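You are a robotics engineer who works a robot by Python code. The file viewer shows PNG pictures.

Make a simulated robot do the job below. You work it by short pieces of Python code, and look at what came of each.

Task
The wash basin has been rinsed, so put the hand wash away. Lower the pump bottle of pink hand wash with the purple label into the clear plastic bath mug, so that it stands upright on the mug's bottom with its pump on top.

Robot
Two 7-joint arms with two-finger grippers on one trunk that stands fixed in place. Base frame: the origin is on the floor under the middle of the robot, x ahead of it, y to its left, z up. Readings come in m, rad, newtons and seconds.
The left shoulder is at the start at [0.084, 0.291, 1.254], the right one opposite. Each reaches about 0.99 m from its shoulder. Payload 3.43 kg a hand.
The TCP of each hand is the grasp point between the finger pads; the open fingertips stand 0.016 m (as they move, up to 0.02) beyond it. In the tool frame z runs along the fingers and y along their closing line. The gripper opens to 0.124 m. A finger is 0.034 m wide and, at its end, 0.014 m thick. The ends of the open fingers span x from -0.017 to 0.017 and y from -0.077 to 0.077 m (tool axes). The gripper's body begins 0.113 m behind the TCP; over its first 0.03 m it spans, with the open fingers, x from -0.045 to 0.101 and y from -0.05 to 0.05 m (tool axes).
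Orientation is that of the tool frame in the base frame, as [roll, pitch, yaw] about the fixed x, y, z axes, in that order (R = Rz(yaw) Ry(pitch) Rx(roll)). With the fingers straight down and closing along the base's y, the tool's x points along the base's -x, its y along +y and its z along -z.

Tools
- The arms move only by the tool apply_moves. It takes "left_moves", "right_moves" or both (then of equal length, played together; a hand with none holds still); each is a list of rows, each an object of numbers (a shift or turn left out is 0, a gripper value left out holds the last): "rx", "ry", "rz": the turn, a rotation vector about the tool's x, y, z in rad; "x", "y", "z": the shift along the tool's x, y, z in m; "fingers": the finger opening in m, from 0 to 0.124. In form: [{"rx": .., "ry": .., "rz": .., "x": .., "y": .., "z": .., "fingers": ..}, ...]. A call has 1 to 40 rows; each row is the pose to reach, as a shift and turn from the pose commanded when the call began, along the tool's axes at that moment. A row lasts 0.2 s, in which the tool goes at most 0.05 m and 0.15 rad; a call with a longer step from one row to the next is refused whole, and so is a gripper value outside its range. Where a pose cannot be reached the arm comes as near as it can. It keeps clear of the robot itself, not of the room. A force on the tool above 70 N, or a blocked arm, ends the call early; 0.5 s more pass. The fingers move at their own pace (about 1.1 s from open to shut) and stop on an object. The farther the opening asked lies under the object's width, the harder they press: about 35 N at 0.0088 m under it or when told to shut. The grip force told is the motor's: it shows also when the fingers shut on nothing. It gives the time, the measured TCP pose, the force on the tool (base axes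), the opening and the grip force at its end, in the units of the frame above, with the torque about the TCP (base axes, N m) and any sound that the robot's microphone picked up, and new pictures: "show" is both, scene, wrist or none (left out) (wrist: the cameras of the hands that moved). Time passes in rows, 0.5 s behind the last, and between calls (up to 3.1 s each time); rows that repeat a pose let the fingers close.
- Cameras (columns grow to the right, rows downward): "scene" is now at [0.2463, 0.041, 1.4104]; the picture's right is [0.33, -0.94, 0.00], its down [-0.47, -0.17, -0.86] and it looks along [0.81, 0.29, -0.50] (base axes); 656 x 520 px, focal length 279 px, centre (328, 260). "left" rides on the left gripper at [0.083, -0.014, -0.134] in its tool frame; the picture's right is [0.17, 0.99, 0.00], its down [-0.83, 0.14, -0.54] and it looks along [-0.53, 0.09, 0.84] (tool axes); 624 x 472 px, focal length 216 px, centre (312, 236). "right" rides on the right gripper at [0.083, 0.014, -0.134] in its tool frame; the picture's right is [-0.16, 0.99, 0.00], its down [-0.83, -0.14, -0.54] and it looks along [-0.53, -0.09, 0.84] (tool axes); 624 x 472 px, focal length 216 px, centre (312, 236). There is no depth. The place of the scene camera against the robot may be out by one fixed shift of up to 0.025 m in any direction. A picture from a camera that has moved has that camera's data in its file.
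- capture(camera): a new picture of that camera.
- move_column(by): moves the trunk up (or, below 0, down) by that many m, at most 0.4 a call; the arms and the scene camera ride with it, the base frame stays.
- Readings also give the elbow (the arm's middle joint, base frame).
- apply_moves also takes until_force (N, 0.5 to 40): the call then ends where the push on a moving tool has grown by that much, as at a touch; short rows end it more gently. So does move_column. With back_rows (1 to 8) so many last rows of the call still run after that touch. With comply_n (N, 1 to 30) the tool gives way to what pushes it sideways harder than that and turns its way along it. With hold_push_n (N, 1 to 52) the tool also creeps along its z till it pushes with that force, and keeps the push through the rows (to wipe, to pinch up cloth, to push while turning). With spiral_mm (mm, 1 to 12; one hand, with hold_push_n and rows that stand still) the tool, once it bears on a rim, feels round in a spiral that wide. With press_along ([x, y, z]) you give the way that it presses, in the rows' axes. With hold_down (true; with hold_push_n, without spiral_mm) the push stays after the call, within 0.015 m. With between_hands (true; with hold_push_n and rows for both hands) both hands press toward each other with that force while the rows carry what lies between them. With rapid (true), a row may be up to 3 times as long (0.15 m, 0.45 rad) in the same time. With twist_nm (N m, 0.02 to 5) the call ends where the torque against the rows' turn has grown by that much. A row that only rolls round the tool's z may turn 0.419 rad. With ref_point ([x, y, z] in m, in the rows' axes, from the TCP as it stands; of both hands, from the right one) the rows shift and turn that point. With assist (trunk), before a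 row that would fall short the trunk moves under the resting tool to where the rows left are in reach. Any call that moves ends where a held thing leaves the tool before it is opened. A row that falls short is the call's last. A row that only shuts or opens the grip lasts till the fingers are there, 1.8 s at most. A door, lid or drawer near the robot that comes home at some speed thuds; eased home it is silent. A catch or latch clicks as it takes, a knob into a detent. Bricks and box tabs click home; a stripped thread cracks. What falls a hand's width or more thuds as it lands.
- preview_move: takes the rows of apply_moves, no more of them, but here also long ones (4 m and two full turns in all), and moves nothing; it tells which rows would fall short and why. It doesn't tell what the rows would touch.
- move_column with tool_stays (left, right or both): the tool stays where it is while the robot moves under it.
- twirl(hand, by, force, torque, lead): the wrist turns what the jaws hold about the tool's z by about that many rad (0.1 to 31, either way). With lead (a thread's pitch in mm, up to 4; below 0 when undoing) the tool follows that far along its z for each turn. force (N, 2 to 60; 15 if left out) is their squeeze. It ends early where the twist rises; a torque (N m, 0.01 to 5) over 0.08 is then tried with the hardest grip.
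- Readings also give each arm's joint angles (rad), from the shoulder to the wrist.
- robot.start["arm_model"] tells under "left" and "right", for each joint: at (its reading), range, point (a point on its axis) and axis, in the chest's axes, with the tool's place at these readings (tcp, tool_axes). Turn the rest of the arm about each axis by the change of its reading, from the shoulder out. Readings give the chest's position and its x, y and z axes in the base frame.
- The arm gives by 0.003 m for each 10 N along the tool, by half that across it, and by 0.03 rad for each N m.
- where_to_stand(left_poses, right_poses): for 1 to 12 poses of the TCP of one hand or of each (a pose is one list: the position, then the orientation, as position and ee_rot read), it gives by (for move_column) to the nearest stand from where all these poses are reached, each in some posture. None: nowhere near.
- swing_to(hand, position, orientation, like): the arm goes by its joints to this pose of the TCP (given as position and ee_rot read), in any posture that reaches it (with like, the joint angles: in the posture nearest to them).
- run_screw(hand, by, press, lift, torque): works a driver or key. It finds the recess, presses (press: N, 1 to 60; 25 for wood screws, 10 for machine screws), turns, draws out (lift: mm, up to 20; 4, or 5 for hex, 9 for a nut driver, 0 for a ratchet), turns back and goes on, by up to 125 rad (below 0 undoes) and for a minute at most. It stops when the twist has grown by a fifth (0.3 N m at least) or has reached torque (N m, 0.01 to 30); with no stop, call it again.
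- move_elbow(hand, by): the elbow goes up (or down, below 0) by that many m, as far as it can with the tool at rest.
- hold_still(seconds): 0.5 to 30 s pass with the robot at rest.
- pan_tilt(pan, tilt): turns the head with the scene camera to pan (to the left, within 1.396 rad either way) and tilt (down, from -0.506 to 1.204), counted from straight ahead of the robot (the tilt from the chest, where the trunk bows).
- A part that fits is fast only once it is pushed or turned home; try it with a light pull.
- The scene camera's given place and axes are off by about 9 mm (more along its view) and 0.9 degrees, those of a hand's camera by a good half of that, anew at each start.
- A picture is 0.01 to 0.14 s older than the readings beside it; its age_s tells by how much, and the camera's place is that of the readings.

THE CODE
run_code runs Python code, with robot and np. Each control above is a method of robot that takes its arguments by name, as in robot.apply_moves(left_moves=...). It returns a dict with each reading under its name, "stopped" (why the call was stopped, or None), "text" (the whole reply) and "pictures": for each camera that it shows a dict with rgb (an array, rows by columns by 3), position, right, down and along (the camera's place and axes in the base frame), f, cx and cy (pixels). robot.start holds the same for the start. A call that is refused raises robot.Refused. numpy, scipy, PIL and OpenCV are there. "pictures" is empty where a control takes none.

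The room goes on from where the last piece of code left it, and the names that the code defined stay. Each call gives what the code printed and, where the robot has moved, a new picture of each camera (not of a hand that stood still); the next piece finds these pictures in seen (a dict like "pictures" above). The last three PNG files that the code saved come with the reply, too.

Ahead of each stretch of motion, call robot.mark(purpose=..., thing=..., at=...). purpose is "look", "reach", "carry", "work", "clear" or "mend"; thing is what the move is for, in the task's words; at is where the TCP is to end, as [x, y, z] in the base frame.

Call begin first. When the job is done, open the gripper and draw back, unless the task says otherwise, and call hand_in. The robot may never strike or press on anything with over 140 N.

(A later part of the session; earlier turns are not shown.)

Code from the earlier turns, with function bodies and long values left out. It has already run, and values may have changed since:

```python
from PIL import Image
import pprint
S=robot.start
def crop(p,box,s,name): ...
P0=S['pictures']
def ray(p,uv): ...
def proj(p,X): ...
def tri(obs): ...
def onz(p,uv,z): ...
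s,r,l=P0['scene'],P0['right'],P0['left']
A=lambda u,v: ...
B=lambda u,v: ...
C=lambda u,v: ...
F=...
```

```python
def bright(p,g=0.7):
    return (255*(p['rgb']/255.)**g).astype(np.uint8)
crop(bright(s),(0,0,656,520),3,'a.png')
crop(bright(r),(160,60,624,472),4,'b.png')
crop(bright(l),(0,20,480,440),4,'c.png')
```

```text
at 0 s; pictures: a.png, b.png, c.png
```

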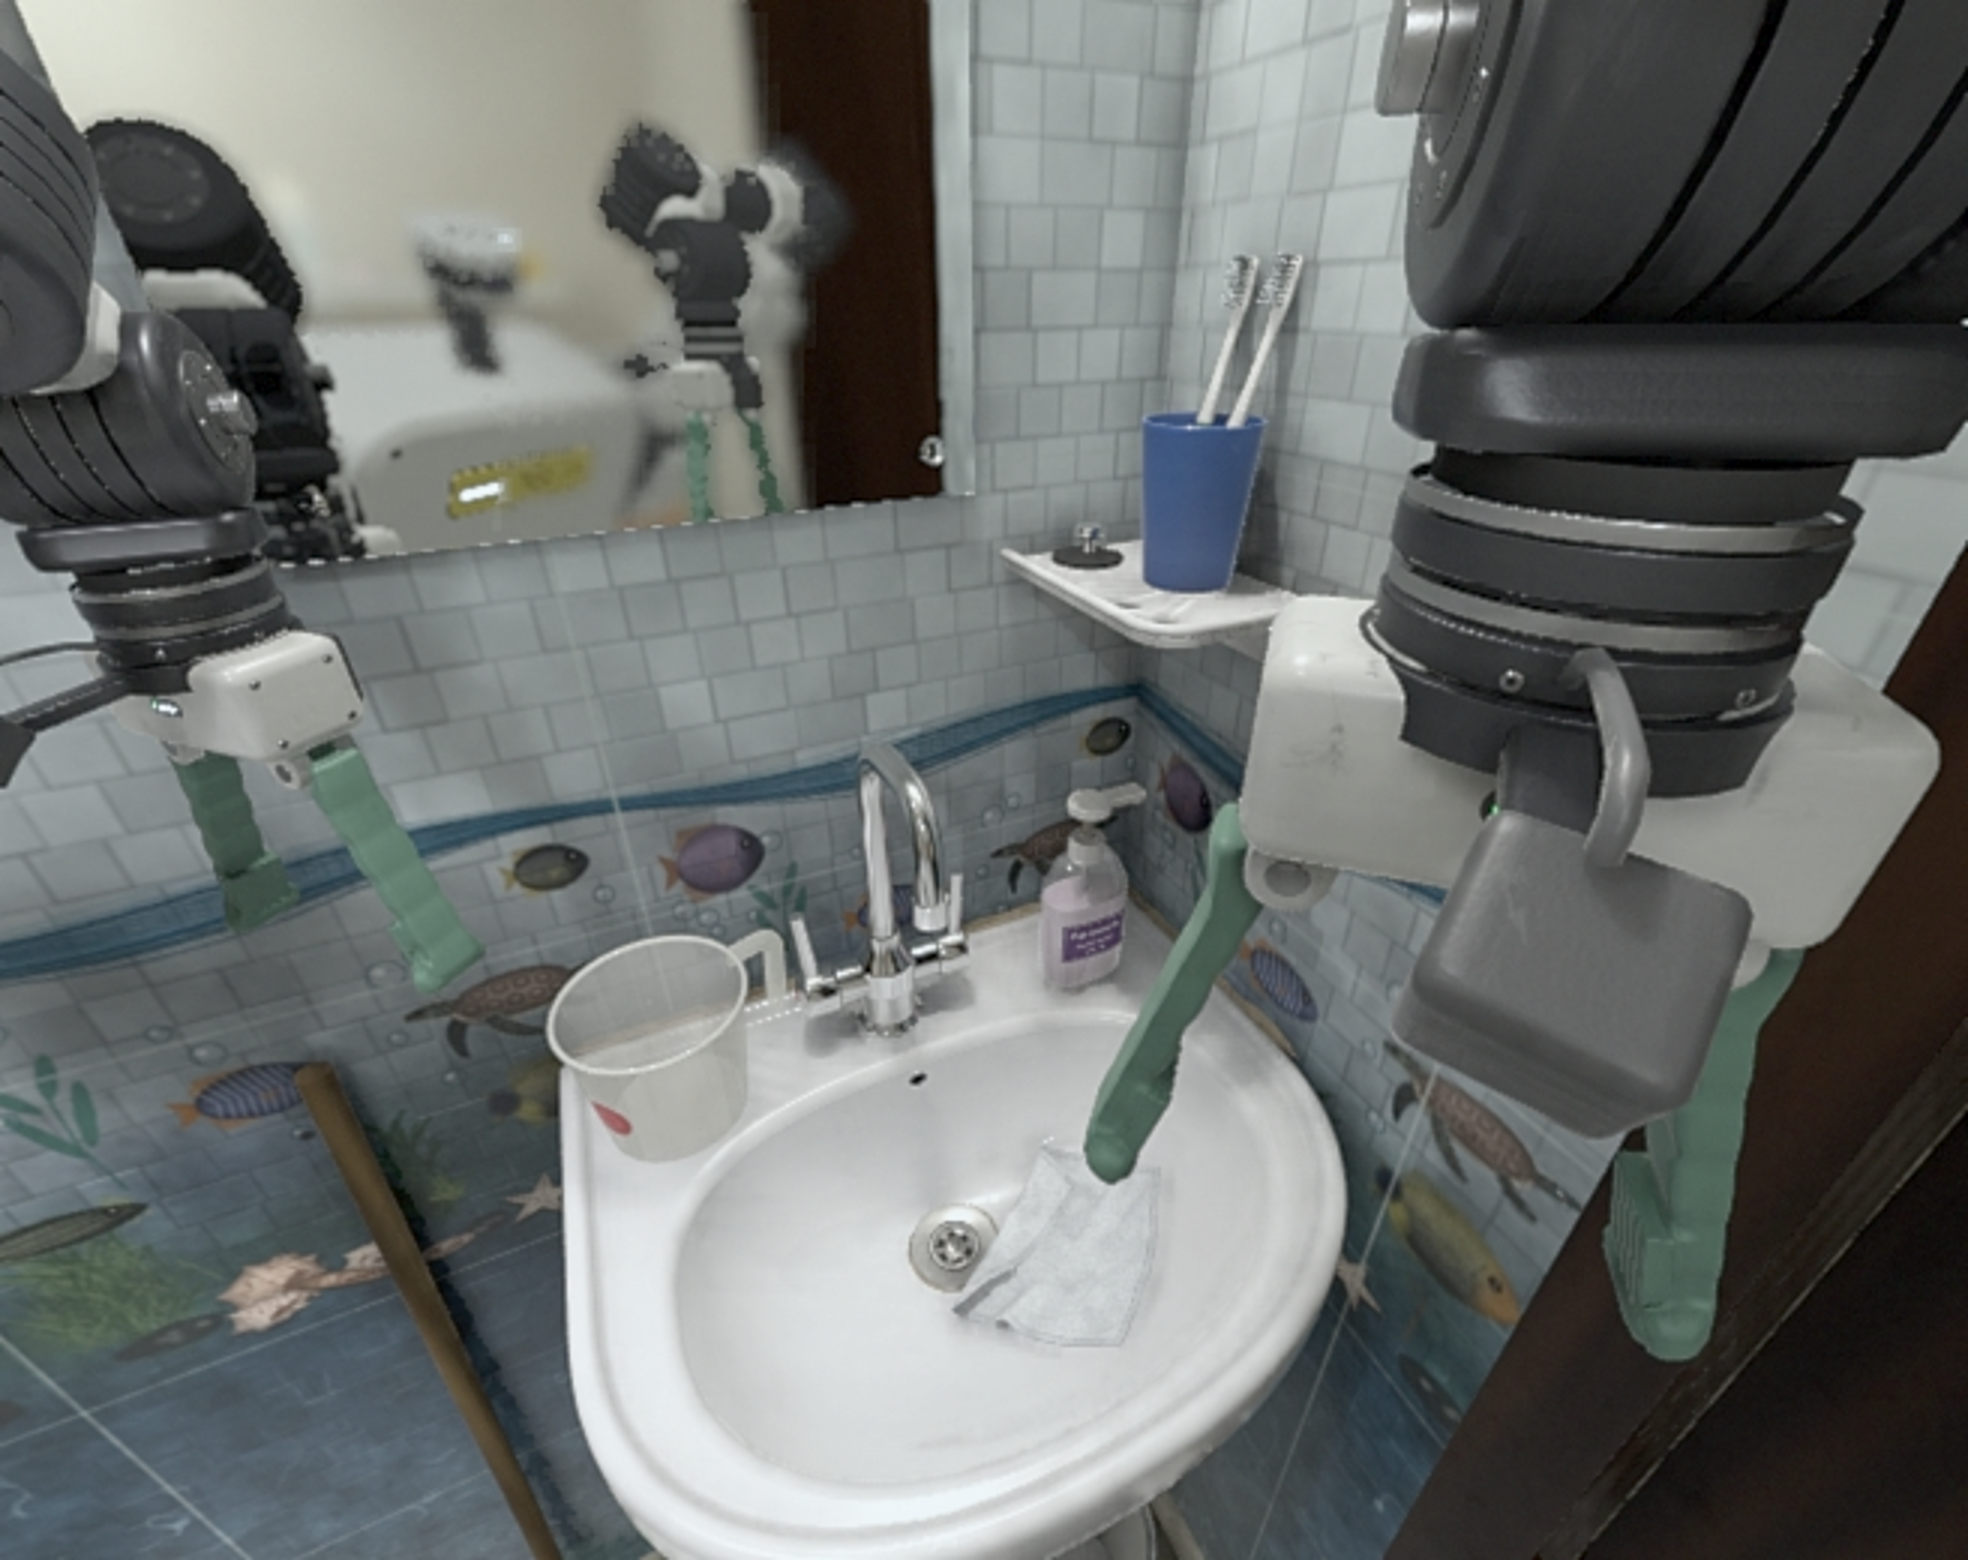

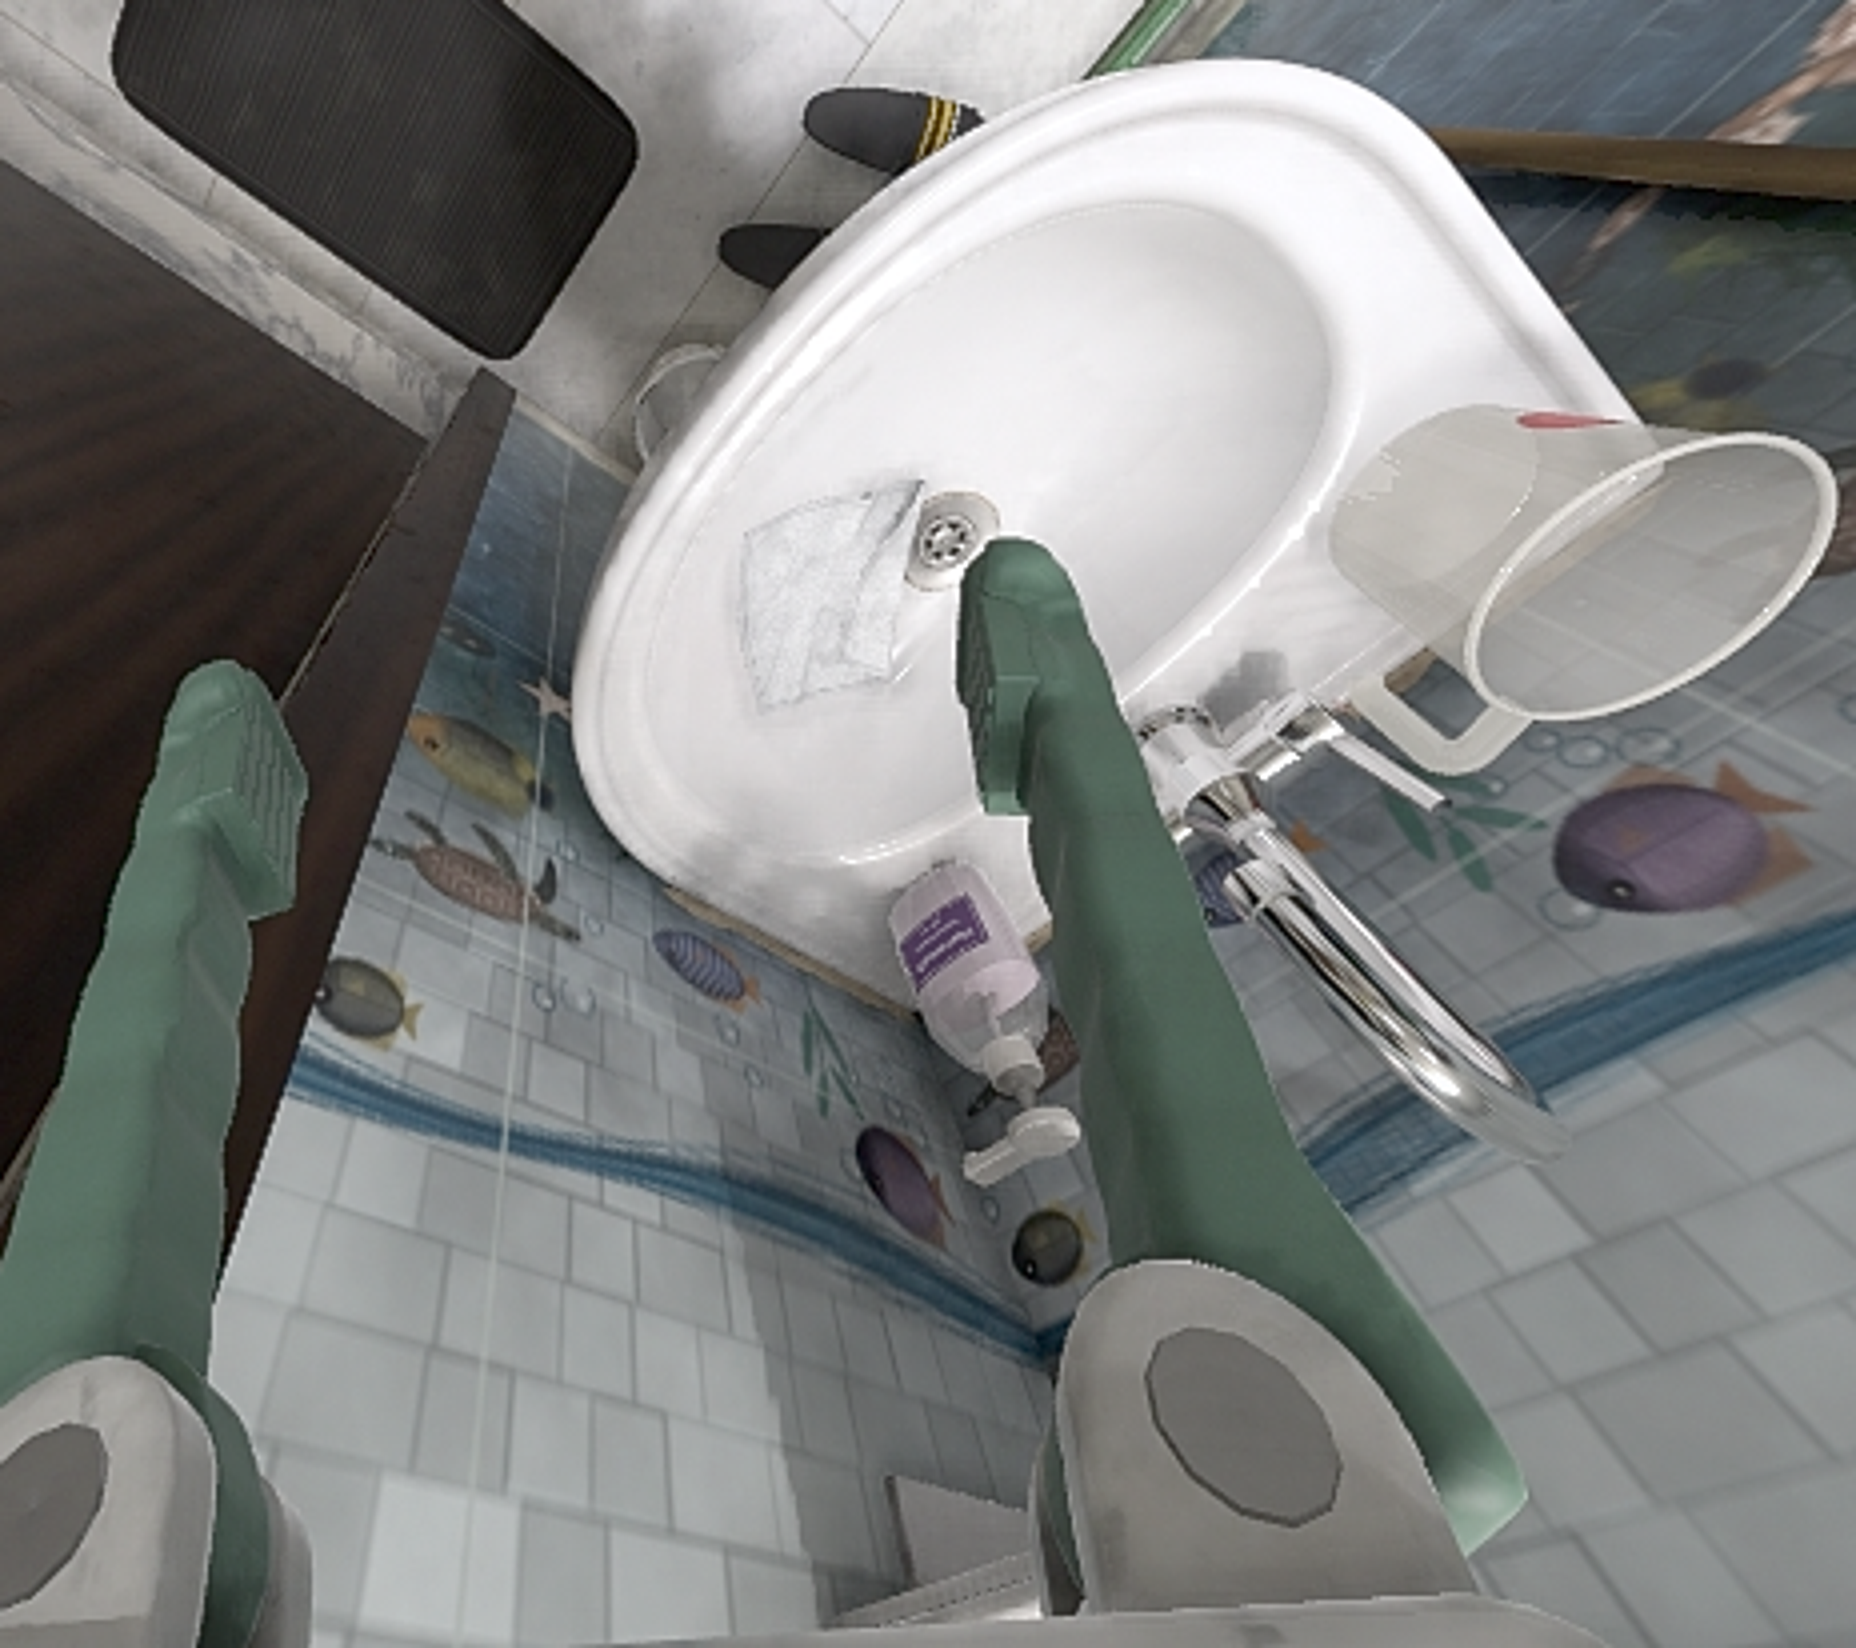

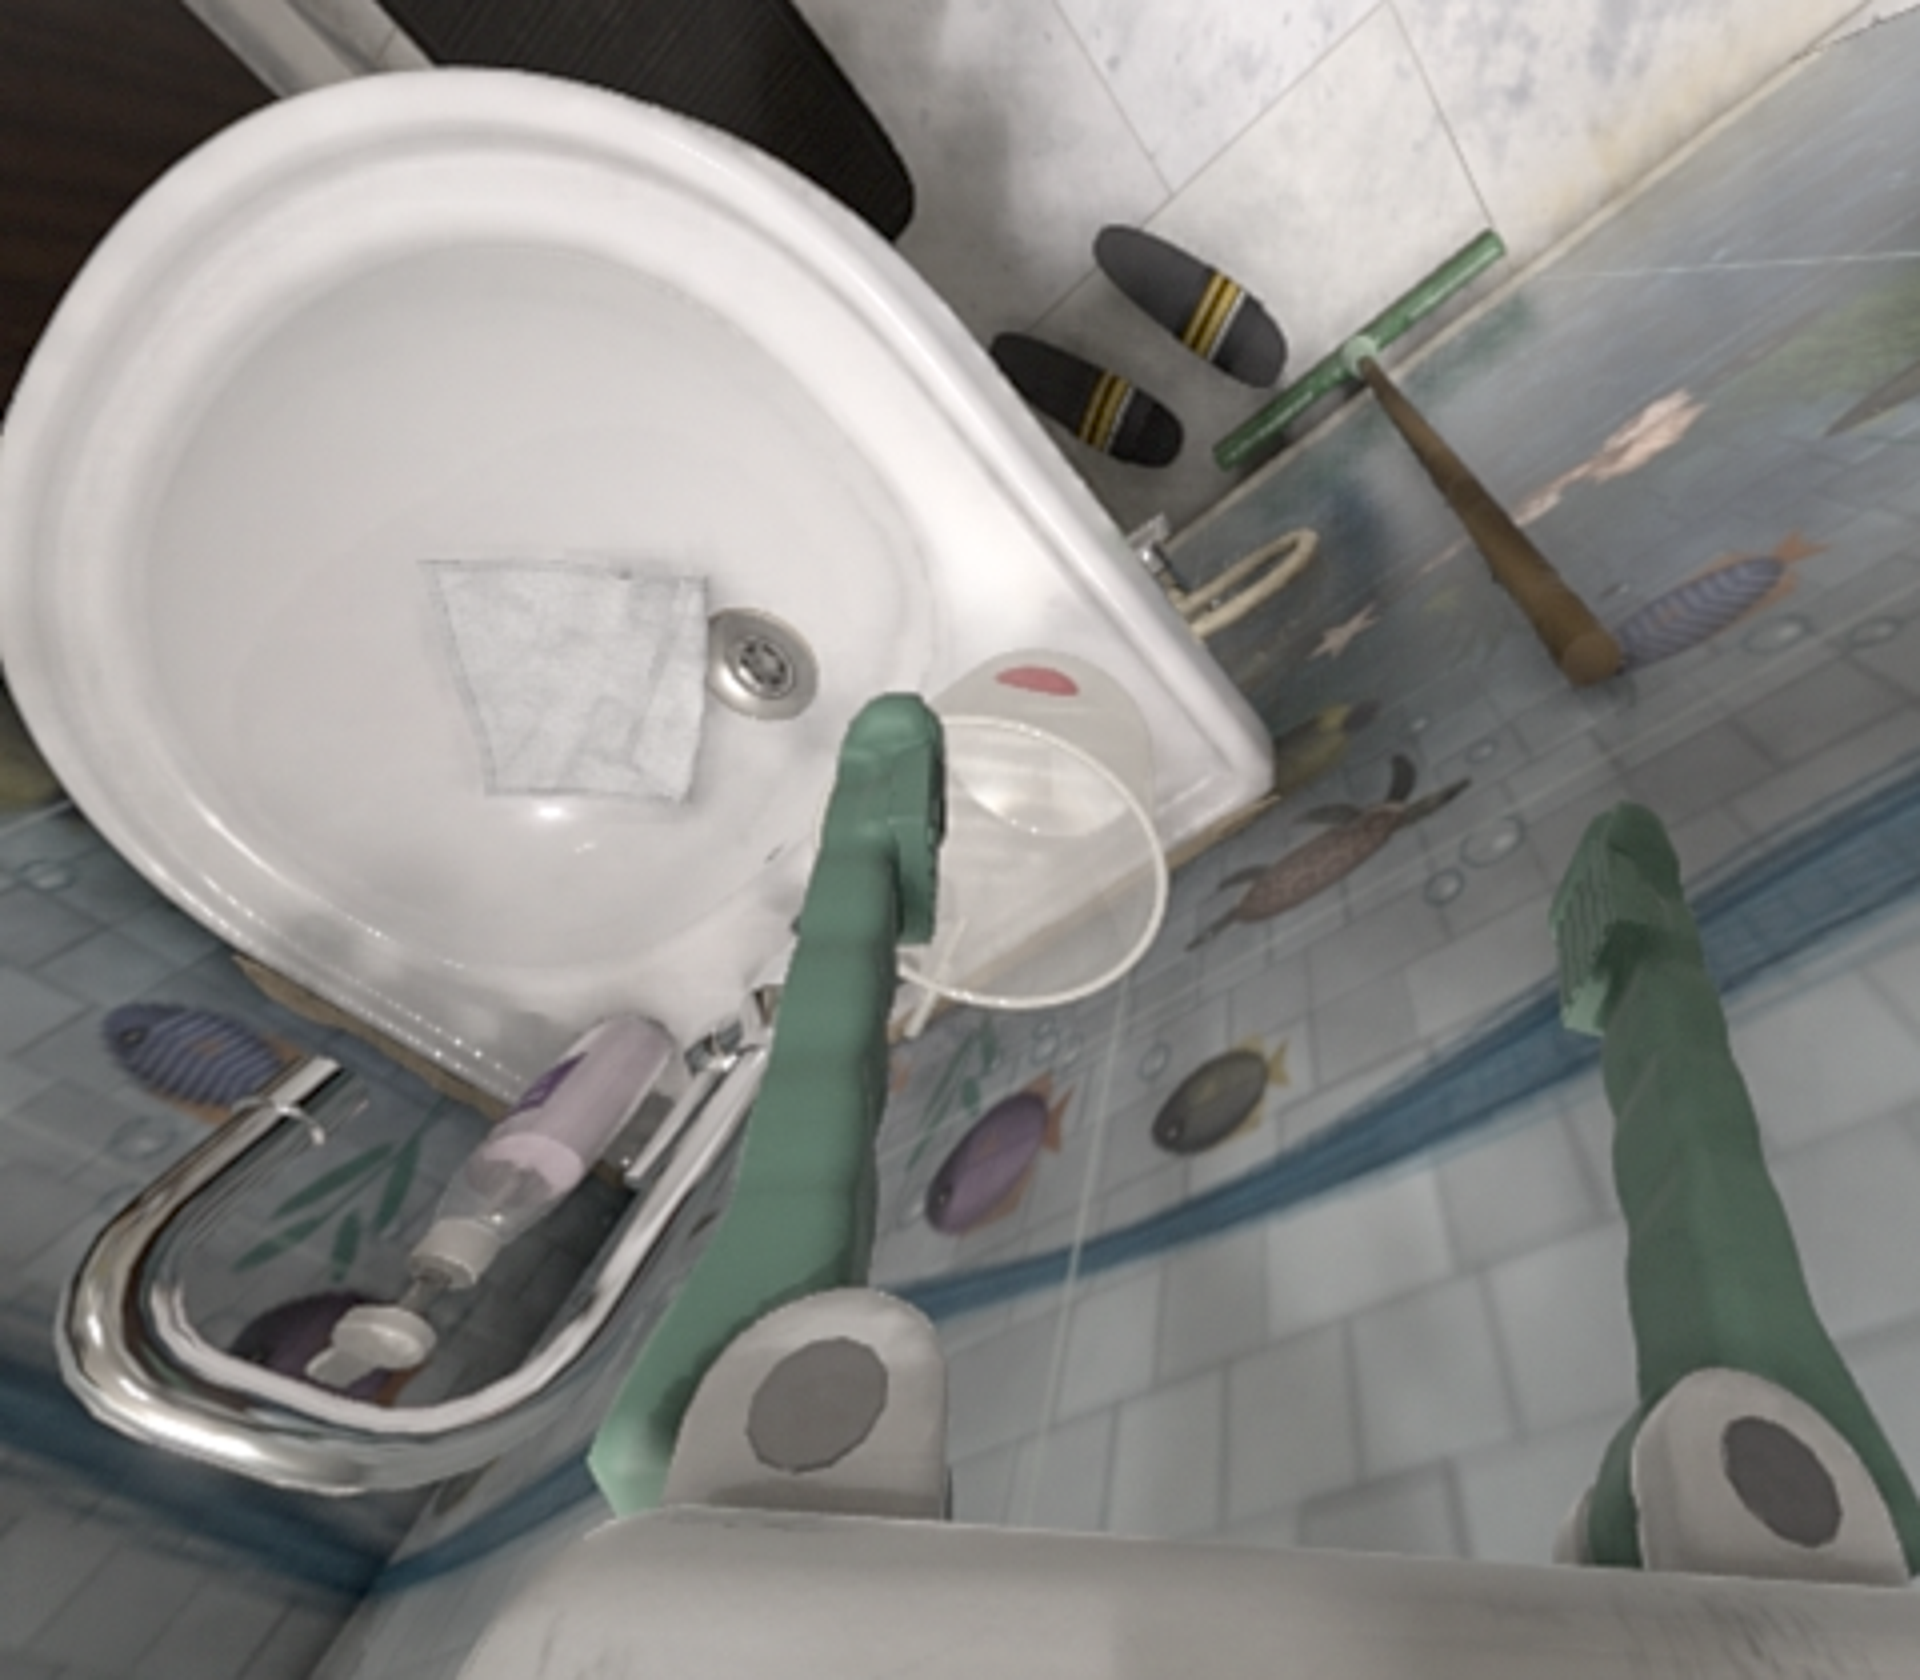

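```python
from scipy.optimize import least_squares
from scipy.spatial.transform import Rotation as Rot
A3=lambda u,v:(s,np.array([u/3,v/3]))
B4=lambda u,v:(r,np.array([160+u/4,60+v/4]))
C4=lambda u,v:(l,np.array([u/4,20+v/4]))
A10=lambda u,v:(s,np.array([320+u/10,240+v/10]))
B10=lambda u,v:(r,np.array([370+u/10,260+v/10]))
C9=lambda u,v:(l,np.array([65+u/9,260+v/9]))
F={'drain':[A(630,1020),B(150,260),C(762,145)],
'pumptop':[A10(430,268),B10(515,845),C9(272,862)],
'nozzle':[A10(600,228),B10(335,942)],
'collar_top':[A10(424,388),B10(450,697),C9(412,702)],
'label_bl':[A10(342,808),B10(318,232),C9(738,207)],
'label_tl':[A10(342,690),B10(374,345),C9(637,327)],
'leverR':[A(635,528),C9(838,492)],
'leverL':[A(422,585),B(645,522),C(912,515)],
'cloth1':[A3(1160,1168),B4(762,712),C4(487,793)],
'cloth2':[A3(1043,1143),B4(890,680),C4(690,800)],
'cloth3':[A3(1122,1345),B4(745,532),C4(420,562)],
'cloth4':[A3(952,1312),B4(923,480),C4(708,578)],
'w_purple_eye':[A(358,483),B4(1621,890),C4(945,1196)],
'w_olive_eye':[A(123,506),C4(1174,1130)],
'w_corner_eye':[A10(545,28),B4(1033,1270)],
'r_stripe_eye':[A(1098,700),B4(668,945),C4(128,1038)],
'r_yellow_eye':[A3(1495,1282),B4(430,745)],
'r_star':[A3(1353,1282),B4(549,700)],
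'r_purple_eye':[A10(818,268),B4(866,1170)],
'w_star':[A3(540,1197),C4(1343,635)],
'w_bubble':[A3(385,973),C4(1492,843)],
'w_bubble2':[A3(603,893),C4(1154,1061)],
'w_bubble3':[A(386,483),B4(1570,908)],
'w_bubble4':[A3(207,1052),C4(1780,632)],
'corner_wave':[A3(1140,690),B4(1040,1350),C4(380,1585)],
'sealR':[A3(1297,1058),B4(668,888),C4(235,957)],
'stick':[A3(315,1077),C4(1592,657)],
}
def toolR(e): return Rot.from_euler('xyz',e).as_matrix()
def adj(p,d):
    q=dict(p);R=Rot.from_rotvec(d[3:]).as_matrix()
    q['position']=p['position']+d[:3]
    for k in('right','down','along'):q[k]=R@p[k]
    return q
RR,pR=toolR(S['right_ee_rot']),np.array(S['right_position'])
RL,pL=toolR(S['left_ee_rot']),np.array(S['left_position'])
for nm,(R_,p_) in {'R':(RR,pR),'L':(RL,pL)}.items():
    for sy in(1,-1):
        for sx in (0.013,-0.013):
            X=p_+R_@np.array([sx,sy*0.069,0.012])
            print(nm,sy,sx,proj(s,X)*3,(proj(r,X)-[160,60])*4 if nm=='R' else (proj(l,X)-[0,20])*4)
names=list(F);cams=[s,r,l]
ci=lambda p:[i for i,c in enumerate(cams) if c is p][0]
X0=np.array([tri(F[n])[0] for n in names])
def res(v):
    d=v[:18].reshape(3,6);X=v[18:].reshape(-1,3)
    cs=[adj(c,di) for c,di in zip(cams,d)]
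    o=[]
    for n,x in zip(names,X):
        for p,uv in F[n]: o+=list((proj(cs[ci(p)],x)-uv)/0.5)
    o+=list(d[0,:3]/0.012)+list(d[0,3:]/0.009)
    for i in(1,2):o+=list(d[i,:3]/0.003)+list(d[i,3:]/0.005)
    return np.array(o)
sol=least_squares(res,np.r_[np.zeros(18),X0.ravel()],loss='soft_l1',f_scale=2)
D=sol.x[:18].reshape(3,6);print(D)
cs=[adj(c,di) for c,di in zip(cams,D)]
XX=dict(zip(names,sol.x[18:].reshape(-1,3)))
for n in names: print(n,XX[n],[(proj(cs[ci(p)],XX[n])-uv).round(1) for p,uv in F[n]])
```

```text
R 1 0.013 [1153.8425 1127.1765] [986.038  552.4759]
R 1 -0.013 [1167.1275 1062.9721] [976.7923 675.9501]
R -1 0.013 [1692.9831 1281.5382] [251.735  661.9084]
R -1 -0.013 [1660.1076 1192.6442] [299.4021 768.6341]
L 1 0.013 [256.9629 905.4295] [1609.8548  816.9493]
L 1 -0.013 [304.7341 878.0766] [1561.5562  923.4867]
L -1 0.013 [451.0215 964.3325] [880.051  704.7692]
L -1 -0.013 [493.6761 931.6142] [887.9934 828.2188]
[[ 0.012  -0.0121  0.0169 -0.0022  0.0074  0.0086]
 [ 0.0012  0.0003 -0.0028 -0.0029  0.0046 -0.0068]
 [-0.002   0.0004  0.0017  0.001  -0.0094  0.0007]]
drain [0.6159 0.1857 0.7611] [array([ 0.1, -0. ]), array([0.1, 0. ]), array([ 0. , -0.1])]
pumptop [0.817  0.1423 1.0726] [array([0.2, 0.6]), array([ 0.2, -0.2]), array([0. , 0.5])]
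nozzle [0.8662 0.1108 1.0638] [array([-0. ,  0.1]), array([-0. ,  0.1])]
collar_top [0.8179 0.1422 1.0385] [array([0.1, 0.2]), array([0.1, 0.2]), array([ 0., -0.])]
label_bl [0.7835 0.1484 0.9301] [array([ 0., -0.]), array([0. , 0.1]), array([ 0. , -0.1])]
label_tl [0.7836 0.1495 0.9679] [array([0.3, 0.3]), array([0.3, 0. ]), array([0. , 0.1])]
leverR [0.7521 0.2315 1.0241] [array([ 0. , -0.5]), array([-0. , -0.3])]
leverL [0.6846 0.3483 0.998 ] [array([-3.2,  0.3]), array([-0.7, -0.6]), array([-0.2,  6.3])]
cloth1 [0.7018 0.0399 0.8148] [array([-0.2,  0.1]), array([-0.1,  0.2]), array([-0., -0.])]
cloth2 [0.7099 0.1389 0.7842] [array([-0.1,  1.3]), array([0.2, 0.1]), array([-0.1,  1. ])]
cloth3 [0.5666 0.041  0.8075] [array([ 0.2, -0.1]), array([ 0.1, -0.1]), array([ 0. , -0.1])]
cloth4 [0.5656 0.1651 0.7671] [array([0.4, 0.1]), array([ 0.3, -0.5]), array([-0. ,  0.3])]
w_purple_eye [0.6941 0.3798 1.0567] [array([0. , 0.5]), array([0.1, 0.4]), array([ 0. , -0.1])]
w_olive_eye [0.6084 0.4624 1.0823] [array([ 0.1, -0.9]), array([ 0. , -0.4])]
w_corner_eye [0.9224 0.1383 1.0887] [array([ 0.1, -0.1]), array([ 0.1, -0.1])]
r_stripe_eye [ 0.7684 -0.0423  0.9618] [array([ 0.5, -0.2]), array([0.8, 1.1]), array([ 0.1, -2.1])]
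r_yellow_eye [ 0.6328 -0.1685  0.9011] [array([ 0.2, -0. ]), array([ 0.4, -0.1])]
r_star [ 0.7361 -0.1305  0.698 ] [array([-0.1, -0.1]), array([-0.2, -0.1])]
r_purple_eye [0.958  0.0625 1.0066] [array([-0.6,  0.5]), array([-0.4,  0.7])]
w_star [0.5377 0.5332 0.7571] [array([ 0.3, -0.4]), array([ 0.2, -0.6])]
w_bubble [0.5162 0.5535 1.0267] [array([ 0.1, -0.3]), array([ 0.1, -0.2])]
w_bubble2 [0.6165 0.4534 1.0465] [array([-0. ,  0.1]), array([-0. ,  0.1])]
w_bubble3 [0.7128 0.3744 1.0474] [array([ 0. , -0.1]), array([-0. , -0.1])]
w_bubble4 [0.4404 0.6305 0.9995] [array([-0.3,  0.2]), array([-0.1,  0.2])]
corner_wave [0.9468 0.132  1.1176] [array([-0.3, -0.5]), array([-0.3, -0.5]), array([-0. ,  0.2])]
sealR [ 0.7691 -0.0452  0.9057] [array([-0.6, -0.6]), array([-1.4, -0.4]), array([-0.,  0.])]
stick [0.4689 0.5928 0.9602] [array([ 0.2, -0.2]), array([ 0.1, -0.2])]
at 0 s; pictures: none, as the robot has not moved
```

```python
from PIL import ImageDraw
sc,rc,lc=cs
for nm,(R_,p_) in {'R':(RR,pR),'L':(RL,pL)}.items():
    for sy in(1,-1):
        for sx in (0.013,-0.013):
            X=p_+R_@np.array([sx,sy*0.069,0.012])
            print(nm,sy,sx,proj(sc,X)*3,(proj(rc,X)-[160,60])*4 if nm=='R' else (proj(lc,X)-[0,20])*4)
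# mug rim
rim=[A(95,735),A(130,668),A(200,625),A(265,611),A(325,625),A(351,670),A(325,725),A(260,768),A(180,788),A(120,775),
     B(671,370),B(700,295),B(780,222),B(880,172),B(960,158),B(1020,185),B(1030,240),B(980,320),B(880,398),B(770,435),B(700,422),
     C(965,201),C(1060,218),C(1135,285),C(1162,365),C(1130,448),C(1030,485),C(940,470),C(818,310)]
def rr(v):
    return [np.linalg.norm(onz(cs[ci(p)],uv,v[2])[:2]-v[:2])-v[3] for p,uv in rim]
m=least_squares(rr,[0.55,0.4,1.0,0.06]);print('rim',m.x,np.abs(m.fun).max(),m.fun.std())
bot=[A(190,895),A(235,908),A(290,897),A(335,865),A(355,825),B(530,260),B(560,192),B(620,143),B(680,125),B(737,180),B(720,230),C(1000,298),C(1060,314),C(1110,305),C(965,265)]
def rb(v):
    return [np.linalg.norm(onz(cs[ci(p)],uv,v[2])[:2]-v[:2])-v[3] for p,uv in bot]
m2=least_squares(rb,[0.55,0.4,.9,0.05]);print('bot',m2.x,np.abs(m2.fun).max(),m2.fun.std())
n1=np.array([1,1,0])/2**.5;n2=np.array([1,-1,0])/2**.5
def onplane(p,uv,n,c):
    o,d=ray(p,uv);return o+d*(c-o@n)/(d@n)
c1=1.075/2**.5;c2=0.812/2**.5
print('shelf left tip',onplane(sc,np.array([1003,551])/3,n1,c1))
print('mirror corner',onplane(sc,np.array([973,495])/3,n1,c1-0.008),onplane(sc,np.array([300,565])/3,n1,c1-0.008))
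zs=onplane(sc,np.array([1003,551])/3,n1,c1)[2]
for uv in[(1003,551),(1130,622),(1170,632),(1200,630),(1270,608),(1295,595)]: 
    X=onz(sc,np.array(uv)/3,zs);print(uv,X,c1-X@n1,c2-X@n2)
T=lambda *o:tri([(cs[ci(p)],uv) for p,uv in o])
print('spout end',T(A(600,592),B(443,592),C(340,560)))
print('tap top',T(A(540,355),B(755,870),C(200,930)))
print('tap base',T(A(543,725),B(375,445)))
print('tap neck',T(A(540,607),B(452,545)))
print('leverL',T(A(422,585),B(645,522)))
print('handle',T(A(390,605),B(660,487),C(912,515)))
print('doorframe',onplane(sc,np.array([1500,1340])/3,n2,c2),onplane(sc,np.array([1930,600])/3,n2,c2),onplane(rc,B4(300,1040)[1],n2,c2))
```

```text
R 1 0.013 [1106.6347 1176.6956] [996.539  554.2011]
R 1 -0.013 [1124.0859 1109.1952] [987.4004 680.1893]
R -1 0.013 [1630.9089 1343.3562] [249.2761 668.852 ]
R -1 -0.013 [1605.0064 1249.5998] [298.4317 776.7569]
L 1 0.013 [244.0528 927.7047] [1601.4675  813.1134]
L 1 -0.013 [291.9354 899.5241] [1554.0018  917.8685]
L -1 0.013 [432.2777 989.9256] [881.6688 702.1292]
L -1 -0.013 [475.5507 956.1767] [889.7161 823.5711]
rim [0.574  0.386  1.0044 0.062 ] 0.0036358519936989728 0.001555810246918877
bot [0.5739 0.3855 0.896  0.0481] 0.0018347801852881887 0.0007683105404642278
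shelf left tip [0.8474 0.2276 1.2567]
mirror corner [0.8221 0.2416 1.3009] [0.5467 0.517  1.3   ]
(1003, 551) [0.8474 0.2276 1.2567] 5.551115123125783e-16 0.13597052879749494
(1130, 622) [0.729  0.1087 1.2567] 0.1678075154166938 0.13551474977838973
(1170, 632) [0.7205 0.084  1.2567] 0.19128589206823254 0.12406840710290828
(1200, 630) [0.7296 0.0683 1.2567] 0.19593901723446494 0.10660734515389586
(1270, 608) [0.7825 0.0331 1.2567] 0.183403552985396 0.044242214024459936
(1295, 595) [0.8138 0.0197 1.2567] 0.17073874384607846 0.012684682093977995
spout end (array([0.6322, 0.1996, 1.0787]), [array([ 0.7, -0. ]), array([1.2, 0.7]), array([ 0.7, -1.3])])
tap top (array([0.6581, 0.2372, 1.1792]), [array([0.6, 3.4]), array([ 0.7, -0.5]), array([-3.2,  8.2])])
tap base (array([0.6814, 0.2652, 0.9166]), [array([-0. ,  0.1]), array([0. , 0.1])])
tap neck (array([0.709 , 0.277 , 0.9794]), [array([-0.3,  1.2]), array([0.5, 1.4])])
leverL (array([0.6605, 0.322 , 1.0248]), [array([-0.1,  0.3]), array([0.1, 0.3])])
handle (array([0.6658, 0.3498, 0.9989]), [array([-0.1, -0.1]), array([0. , 0.7]), array([ 0.1, -0.9])])
doorframe [ 0.6282 -0.1838  0.8525] [ 0.6309 -0.1811  1.3338] [ 0.6282 -0.1838  1.1113]
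at 0 s; pictures: none, as the robot has not moved
```

```python
ab=lambda X:np.array([c1-np.array(X)@n1,c2-np.array(X)@n2,X[2]])
fromab=lambda a,b,z:(c1-a)*n1+(c2-b)*n2+np.array([0,0,z])
for uv in [(0,160),(200,290),(428,440),(483,368),(515,392),(620,475)]:
    X=onz(rc,B4(*uv)[1],0.0);print(uv,X,ab(X))
for uv in [(131,80),(141,55),(128,42)]:
    X=onz(rc,uv,0.0);print(uv,X,ab(X))
# shelf bracket
for uv in [(890,1478),(910,1585),(1025,1510)]:
    print('bracket',ab(onplane(rc,B4(*uv)[1],n2,c2)))
AM=S['arm_model']
def fk(q,hand='right',st=S):
    m=AM[hand];R=np.eye(3);t=np.zeros(3);pts=[]
    for i in range(7):
        p=np.array(m['point'][i]);ax=np.array(m['axis'][i]);ax=ax/np.linalg.norm(ax)
        pts.append(R@p+t)
        Ri=Rot.from_rotvec(ax*(q[i]-m['at'][i])).as_matrix()
        t=t+R@(p-Ri@p);R=R@Ri
    Cc=np.array(st['chest axes']).T;cp=np.array(st['chest position'])
    return cp+Cc@(R@np.array(m['tcp'])+t),Cc@R@np.array(m['tool_axes']).T,[cp+Cc@p for p in pts]
q0=np.array(S['right_joint angles']);print(fk(q0))
def Rgr(az,th):
    az,th=np.radians([az,th])
    z=np.array([np.cos(az)*np.cos(th),np.sin(az)*np.cos(th),-np.sin(th)]);y=np.array([-np.sin(az),np.cos(az),0])
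    return np.c_[np.cross(y,z),y,z]
rng=np.array(AM['right']['range'])
def ik(p,R,qi,w=0.01,st=S):
    def f(q):
        a,b,_=fk(q,st=st);return np.r_[a-p,0.3*Rot.from_matrix(b@R.T).as_rotvec(),w*(q-qi)]
    so=least_squares(f,np.clip(qi,rng[:,0]+1e-3,rng[:,1]-1e-3),bounds=(rng[:,0],rng[:,1]))
    return so.x,np.linalg.norm(so.fun[:6])
G=np.array([0.8175,0.142,1.035]);Mg=np.array([0.574,0.386,1.038])
rs=np.random.RandomState(0)
for nm,p,R in[('g',G,Rgr(30,20)),('m',Mg,Rgr(55,20))]:
    for k in range(10):
        qi=q0 if k==0 else rs.uniform(rng[:,0],rng[:,1])
        q,e=ik(p,R,qi,0.002)
        if e<0.003 or k==0: print(nm,k,q.round(2),round(e,4),'elbow',ab(fk(q)[2][3]).round(3))
# bottle section
liq=[A10(278,590),A10(300,625),A10(360,640),A10(430,622),A10(505,595),A10(548,548),A10(520,520),A10(400,522),A10(330,545),
     B10(497,440),B10(470,405),B10(420,400),B10(350,430),B10(270,490),B10(250,540),B10(290,575),B10(400,540),B10(460,497),
     C9(725,470),C9(690,415),C9(600,395),C9(520,415),C9(465,480),C9(560,552),C9(680,525)]
def rl(v):
    o=[]
    for p,uv in liq:
        X=onz(cs[ci(p)],uv,v[2])[:2]-v[:2];c,s_=np.cos(v[5]),np.sin(v[5])
        o.append((np.hypot((X@[c,s_])/v[3],(X@[-s_,c])/v[4])-1)*0.03)
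    return o
m3=least_squares(rl,[0.817,0.142,0.98,0.038,0.024,-0.9]);print(m3.x,np.degrees(m3.x[5]),m3.fun.std())
print('nozzle',onz(sc,A10(600,228)[1],1.072),onz(rc,B10(335,942)[1],1.072),onz(lc,C9(140,935)[1],1.072))
```

```text
(0, 160) [ 0.2221 -0.7992  0.    ] [ 1.1682 -0.148   0.    ]
(200, 290) [ 0.4122 -0.6058  0.    ] [ 0.8971 -0.1457  0.    ]
(428, 440) [ 0.6682 -0.3489  0.    ] [ 0.5344 -0.1451  0.    ]
(483, 368) [ 0.5807 -0.24    0.    ] [ 0.5193 -0.0061  0.    ]
(515, 392) [ 0.6217 -0.2015  0.    ] [ 0.463  -0.0079  0.    ]
(620, 475) [ 0.7715 -0.0681  0.    ] [ 0.2627 -0.0196  0.    ]
(131, 80) [ 0.1189 -0.8969 -0.    ] [ 1.3103 -0.1441 -0.    ]
(141, 55) [ 0.0389 -0.79    0.    ] [ 1.2913 -0.0119  0.    ]
(128, 42) [-0.0143 -0.8222  0.    ] [1.3517 0.0029 0.    ]
bracket [0.1459 0.     1.1988]
bracket [ 0.1473 -0.      1.2317]
bracket [0.0582 0.     1.1957]
(array([ 0.4338, -0.0214,  1.2025]), array([[-1.    , -0.002 , -0.0002],
       [-0.002 ,  1.    ,  0.0005],
       [ 0.0002,  0.0005, -1.    ]]), [array([ 0.0852, -0.2155,  1.2534]), array([ 0.0852, -0.2904,  1.2534]), array([ 0.1707, -0.3043,  1.3297]), array([ 0.3736, -0.3052,  1.5097]), array([ 0.3815, -0.0285,  1.5079]), array([ 0.4339, -0.0215,  1.4475]), array([ 0.4338, -0.0216,  1.3925])])
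g 0 [ 2.6  -0.4  -2.57  1.43 -0.43 -0.64 -3.  ] 0.082 elbow [0.563 0.201 1.395]
g 1 [ 1.21 -0.35 -0.43  1.27  0.02 -0.8   0.01] 0.0 elbow [0.629 0.235 0.994]
g 2 [ 1.97  0.07 -1.72  1.26 -0.2  -0.65  1.76] 0.0 elbow [0.631 0.042 1.201]
g 6 [ 1.19 -0.4  -0.36  1.27  0.04 -0.79 -0.09] 0.0 elbow [0.624 0.252 0.995]
g 7 [ 1.18 -0.4  -0.36  1.27  0.04 -0.79 -0.1 ] 0.0001 elbow [0.624 0.254 0.995]
g 9 [ 1.43 -0.06 -0.88  1.26 -0.12 -0.77  0.71] 0.0 elbow [0.648 0.122 1.034]
m 0 [ 2.75 -0.4  -2.06  1.81 -0.57 -0.74 -3.  ] 0.1734 elbow [0.582 0.235 1.451]
m 1 [ 1.23 -0.4  -1.01  1.35 -0.13 -0.82  0.48] 0.0002 elbow [0.616 0.267 1.002]
m 2 [ 1.23 -0.4  -1.01  1.35 -0.13 -0.82  0.48] 0.0001 elbow [0.615 0.267 1.002]
m 3 [ 1.32 -0.36 -1.1   1.35 -0.16 -0.8   0.66] 0.0 elbow [0.607 0.239 1.018]
m 4 [ 1.23 -0.4  -1.01  1.35 -0.13 -0.82  0.48] 0.0001 elbow [0.615 0.267 1.002]
m 5 [ 1.23 -0.4  -1.01  1.35 -0.13 -0.82  0.48] 0.0002 elbow [0.616 0.267 1.002]
m 9 [ 1.33 -0.35 -1.11  1.35 -0.16 -0.8   0.68] 0.0 elbow [0.606 0.236 1.02 ]
[ 0.8157  0.1424  0.9843  0.0376  0.021  -0.7599] -43.538416610244724 0.0014833387010701037
nozzle [0.8528 0.1089 1.072 ] [0.8503 0.1073 1.072 ] [0.8508 0.1054 1.072 ]
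at 0 s; pictures: none, as the robot has not moved
```

```python
from scipy.spatial.transform import Slerp
FL=np.diag([-1.,-1,1])
Rg=lambda az,th:Rgr(az,th)@FL
sm=lambda t:t*t*(3-2*t)
def ease(n,k=0.25):
    t=(np.arange(n)+.5)/n;v=np.minimum(1,np.minimum(t,1-t)/k);return np.cumsum(v)/v.sum()
def rows(p0,R0,poses,fing=None):
    o=[]
    for i,(p,R) in enumerate(poses):
        d=R0.T@(p-p0);w=Rot.from_matrix(R0.T@R).as_rotvec()
        row=dict(zip(['x','y','z','rx','ry','rz'],map(float,np.r_[d,w])))
        if fing is not None: row['fingers']=float(fing[i] if np.ndim(fing) else fing)
        o.append(row)
    return o
def segd(P,a,b):
    a,b=np.array(a),np.array(b);t=np.clip((P-a)@(b-a)/((b-a)@(b-a)),0,1);return np.linalg.norm(P-a-t[:,None]*(b-a),axis=1)
def boxd(P,lo,hi):
    return np.linalg.norm(np.maximum(0,np.maximum(np.array(lo)-P,P-np.array(hi))),axis=1)
def clear(W,rad):
    P=np.array([ab(x) for x in W]);o={}
    o['back']=P[:,0]-0.008
    o['right']=np.minimum(boxd(P,[-1,-1,0],[0.53,0.005,3]),P[:,1]+0.14)
    o['shelf']=np.minimum(boxd(P,[0,0,1.235],[0.2,0.14,1.5]),boxd(P,[0,0,1.19],[0.15,0.02,1.25]))
    tp=[(0.075,0.272,0.9),(0.075,0.272,1.15),(0.095,0.272,1.185),(0.15,0.272,1.185),(0.175,0.27,1.15),(0.175,0.27,1.075)]
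    o['tap']=np.min([segd(P,tp[i],tp[i+1]) for i in range(5)],0)-0.015
    o['lever']=np.min([segd(P,(.07,.206,.95),(.065,.206,1.025)),segd(P,(.07,.335,.95),(.065,.335,1.025)),segd(P,(.07,.206,.96),(.07,.335,.96))],0)-0.012
    o['basin']=boxd(P,[0,0,0],[0.46,0.53,0.91])
    return {k:float((v-rad).min()) for k,v in o.items()}
def hand_pts(p,R,f,side=1):
    L=[]
    for sy in(1,-1):
        for t in np.linspace(0,1,6):
            for sx in(-.01,.01): L.append([sx,sy*((f/2+.007)*(1-t)+.043*t),0.01-0.12*t,0.009])
        for z in(-.135,-.16):
            L.append([0,sy*.028,z,.035])
    L+=[[0,0,-.19,.05],[0,0,-.245,.065],[.09,.014*side,-.145,.033],[.06,.01*side,-.17,.025]]
    L=np.array(L);return p+L[:,:3]@R.T,L[:,3]
def arm_pts(q,hand='right',st=S):
    j=fk(q,hand,st)[2];W=[j[2]+(j[3]-j[2])*t for t in np.linspace(0,1,5)]+[j[3]+(j[4]-j[3])*t for t in np.linspace(0,1,6)]
    return np.array(W),np.full(len(W),0.065)
fmt=lambda d:' '.join(f'{k}:{v:.3f}' for k,v in d.items())
AZ,TH=25,15
G=np.array([0.817,0.142,1.038]);RG=Rg(AZ,TH);PRE=G-0.11*RG[:,2]
n=26;E=ease(n,0.2)
sl=Slerp([0,1],Rot.from_matrix([RR,RG]))
print('turn',Rot.from_matrix(RR.T@RG).as_rotvec())
posesR=[(pR+(PRE-pR)*t,sl(t).as_matrix()) for t in E]
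q=q0.copy()
for i,(p,R) in enumerate(posesR):
    q,e=ik(p,R,q,0.01)
    if i%2: print(i,q.round(2),round(e,3),'z',R[:,2].round(2),fmt(clear(*hand_pts(p,R,0.1))),'| arm',round(min(clear(*arm_pts(q)).values()),3))
LP=np.array([0.33,0.52,1.15])
posesL=[(pL+(LP-pL)*t,RL) for t in E]
rR=rows(pR,RR,posesR,0.124+(0.07-0.124)*E);rL=rows(pL,RL,posesL)
pv=robot.preview_move(left_moves=rL,right_moves=rR);print(pv)
```

```text
turn [-1.6861  0.3753  2.1994]
1 [ 2.81  0.14 -1.59  1.79 -1.44  0.7  -2.97] 0.0 z [-0.01  0.03 -1.  ] back:0.394 right:0.174 shelf:0.222 tap:0.219 lever:0.370 basin:0.273 | arm 0.121
3 [ 2.74  0.19 -1.57  1.79 -1.4   0.65 -2.85] 0.0 z [-0.02  0.13 -0.99] back:0.377 right:0.149 shelf:0.213 tap:0.199 lever:0.353 basin:0.258 | arm 0.101
5 [ 2.64  0.28 -1.53  1.81 -1.31  0.55 -2.66] 0.0 z [-0.01  0.28 -0.96] back:0.348 right:0.113 shelf:0.193 tap:0.170 lever:0.321 basin:0.237 | arm 0.076
7 [ 2.53  0.37 -1.49  1.84 -1.21  0.42 -2.46] 0.0 z [ 0.03  0.43 -0.9 ] back:0.319 right:0.083 shelf:0.160 tap:0.146 lever:0.291 basin:0.216 | arm 0.052
9 [ 2.41  0.44 -1.46  1.88 -1.1   0.26 -2.28] 0.0 z [ 0.1   0.55 -0.83] back:0.294 right:0.062 shelf:0.132 tap:0.125 lever:0.264 basin:0.198 | arm 0.033
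11 [ 2.3   0.49 -1.44  1.92 -0.99  0.08 -2.12] 0.0 z [ 0.2   0.65 -0.73] back:0.270 right:0.052 shelf:0.112 tap:0.114 lever:0.241 basin:0.182 | arm 0.021
13 [ 2.2   0.52 -1.43  1.96 -0.87 -0.13 -1.97] 0.0 z [ 0.32  0.7  -0.63] back:0.248 right:0.051 shelf:0.096 tap:0.114 lever:0.222 basin:0.168 | arm 0.017
15 [ 2.09  0.51 -1.42  1.97 -0.76 -0.35 -1.85] 0.0 z [ 0.45  0.72 -0.53] back:0.229 right:0.060 shelf:0.094 tap:0.107 lever:0.205 basin:0.158 | arm 0.015
17 [ 1.98  0.48 -1.43  1.96 -0.62 -0.57 -1.77] 0.0 z [ 0.58  0.68 -0.44] back:0.212 right:0.077 shelf:0.102 tap:0.073 lever:0.182 basin:0.149 | arm 0.015
19 [ 1.88  0.42 -1.44  1.92 -0.45 -0.79 -1.73] 0.0 z [ 0.71  0.61 -0.35] back:0.197 right:0.080 shelf:0.102 tap:0.050 lever:0.141 basin:0.143 | arm 0.021
21 [ 1.81  0.34 -1.48  1.84 -0.21 -0.96 -1.73] 0.0 z [ 0.81  0.51 -0.29] back:0.163 right:0.070 shelf:0.086 tap:0.050 lever:0.105 basin:0.138 | arm 0.024
23 [ 1.8   0.27 -1.53  1.77 -0.05 -1.05 -1.72] 0.0 z [ 0.86  0.44 -0.27] back:0.141 right:0.064 shelf:0.077 tap:0.055 lever:0.083 basin:0.136 | arm 0.03
25 [ 1.8   0.25 -1.55  1.75  0.   -1.08 -1.71] 0.0 z [ 0.88  0.41 -0.26] back:0.134 right:0.061 shelf:0.075 tap:0.056 lever:0.077 basin:0.135 | arm 0.031
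{'stopped': None, 'text': 'every row is in reach', 'every row is in reach': '', 'pictures': {}}
at 0 s; pictures: scene
```

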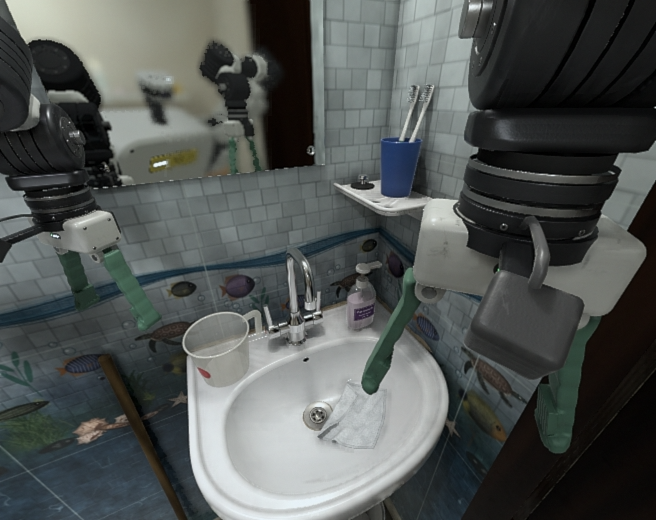

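```python
AZ,TH=21,15
RG=Rg(AZ,TH);PRE=G-0.10*RG[:,2]
def Rpath(t,tr):
    th=90+(TH-90)*t
    roll=np.radians(AZ+(180-AZ)*tr)
    return Rgr(AZ,th)@Rot.from_rotvec([0,0,roll]).as_matrix()
print(Rot.from_matrix(Rpath(0,0).T@RR).magnitude(),Rot.from_matrix(Rpath(1,1).T@RG).magnitude())
W0=pR-0.245*RR[:,2];W1=PRE-0.245*RG[:,2]
n=27;E=ease(n,0.2)
posesR=[]
for t in E:
    R=Rpath(t,t);pl=pR+(PRE-pR)*t;pw=W0+(W1-W0)*t+0.245*R[:,2]
    posesR.append((0.3*pl+0.7*pw+np.array([0,0.015,0])*np.sin(np.pi*t),R))
def ikj3(p,R,qi,j3,st=S):
    def f(q):
        a,b,_=fk(q,st=st);return np.r_[a-p,0.3*Rot.from_matrix(b@R.T).as_rotvec(),0.05*(q[2]-j3),0.001*(q-qi)]
    so=least_squares(f,np.clip(qi,rng[:,0]+1e-3,rng[:,1]-1e-3),bounds=(rng[:,0],rng[:,1]))
    return so.x,np.linalg.norm(so.fun[:6])
q=q0.copy()
for i,(p,R) in enumerate(posesR):
    q,e=ik(p,R,q,0.01)
    if i%2==0:
        w=[]
        for j3 in(-2.2,-1.9,-1.6,-1.3,-1.0):
            qq,ee=ikj3(p,R,q,j3);w.append(round(min(clear(*arm_pts(qq)).values()),3) if ee<0.004 else None)
        print(i,q.round(2),fmt(clear(*hand_pts(p,R,0.124-0.054*E[i]))),'| arm',round(min(clear(*arm_pts(q)).values()),3),ab(fk(q)[2][3]).round(2),w)
posesL=[(pL+(LP-pL)*t,RL) for t in E]
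rR=rows(pR,RR,posesR,0.124+(0.07-0.124)*E);rL=rows(pL,RL,posesL)
print(robot.preview_move(left_moves=rL,right_moves=rR)['text'])
```

```text
0.001231832270547012 1.3110353957498608e-16
0 [ 2.83  0.12 -1.59  1.79 -1.46  0.71 -3.  ] back:0.393 right:0.183 shelf:0.226 tap:0.216 lever:0.365 basin:0.273 | arm 0.125 [0.71 0.09 1.51] [0.149, 0.15, 0.126, 0.123, None]
2 [ 2.8   0.12 -1.59  1.8  -1.44  0.65 -2.88] back:0.377 right:0.184 shelf:0.223 tap:0.198 lever:0.349 basin:0.265 | arm 0.12 [0.71 0.09 1.5 ] [0.148, 0.149, 0.121, 0.116, None]
4 [ 2.76  0.11 -1.6   1.81 -1.41  0.52 -2.66] back:0.346 right:0.185 shelf:0.204 tap:0.166 lever:0.317 basin:0.242 | arm 0.111 [0.7  0.09 1.49] [0.147, 0.148, 0.111, 0.104, None]
6 [ 2.71  0.09 -1.61  1.82 -1.37  0.34 -2.38] back:0.311 right:0.187 shelf:0.167 tap:0.133 lever:0.276 basin:0.213 | arm 0.099 [0.68 0.08 1.47] [0.146, 0.143, 0.097, 0.088, None]
8 [ 2.66  0.08 -1.63  1.82 -1.34  0.16 -2.11] back:0.280 right:0.188 shelf:0.137 tap:0.105 lever:0.243 basin:0.187 | arm 0.088 [0.67 0.08 1.46] [0.146, 0.127, 0.084, 0.074, 0.073]
10 [ 2.61  0.06 -1.66  1.82 -1.31 -0.02 -1.85] back:0.252 right:0.171 shelf:0.117 tap:0.091 lever:0.214 basin:0.166 | arm 0.078 [0.66 0.08 1.44] [0.147, 0.112, 0.071, 0.062, None]
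12 [ 2.55  0.05 -1.69  1.81 -1.27 -0.2  -1.6 ] back:0.230 right:0.150 shelf:0.105 tap:0.091 lever:0.193 basin:0.148 | arm 0.068 [0.65 0.07 1.42] [0.151, 0.096, 0.059, 0.05, None]
14 [ 2.49  0.04 -1.71  1.79 -1.23 -0.39 -1.37] back:0.213 right:0.131 shelf:0.096 tap:0.092 lever:0.178 basin:0.134 | arm 0.059 [0.64 0.07 1.4 ] [0.138, 0.082, 0.049, 0.039, None]
16 [ 2.42  0.04 -1.73  1.77 -1.18 -0.57 -1.16] back:0.200 right:0.115 shelf:0.095 tap:0.063 lever:0.158 basin:0.126 | arm 0.049 [0.63 0.06 1.37] [0.118, 0.066, 0.039, 0.031, None]
18 [ 2.33  0.05 -1.75  1.75 -1.1  -0.75 -1.  ] back:0.188 right:0.102 shelf:0.089 tap:0.049 lever:0.123 basin:0.123 | arm 0.039 [0.63 0.05 1.34] [0.098, 0.053, 0.031, 0.027, 0.037]
20 [ 2.25  0.07 -1.76  1.72 -0.94 -0.92 -0.9 ] back:0.159 right:0.092 shelf:0.071 tap:0.047 lever:0.096 basin:0.124 | arm 0.03 [0.63 0.04 1.31] [0.078, 0.04, 0.025, 0.031, 0.057]
22 [ 2.21  0.09 -1.83  1.7  -0.68 -1.04 -0.87] back:0.138 right:0.085 shelf:0.064 tap:0.050 lever:0.081 basin:0.128 | arm 0.025 [0.63 0.04 1.29] [0.061, 0.028, 0.024, 0.044, 0.101]
24 [ 2.2   0.08 -1.92  1.69 -0.47 -1.09 -0.84] back:0.128 right:0.080 shelf:0.065 tap:0.053 lever:0.074 basin:0.131 | arm 0.024 [0.63 0.04 1.28] [0.051, 0.023, 0.025, 0.063, 0.088]
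26 [ 2.21  0.08 -1.95  1.68 -0.4  -1.1  -0.83] back:0.125 right:0.079 shelf:0.067 tap:0.054 lever:0.072 basin:0.133 | arm 0.023 [0.63 0.04 1.28] [0.048, 0.023, 0.028, 0.067, 0.084]
every row is in reach
at 0 s; pictures: scene
```

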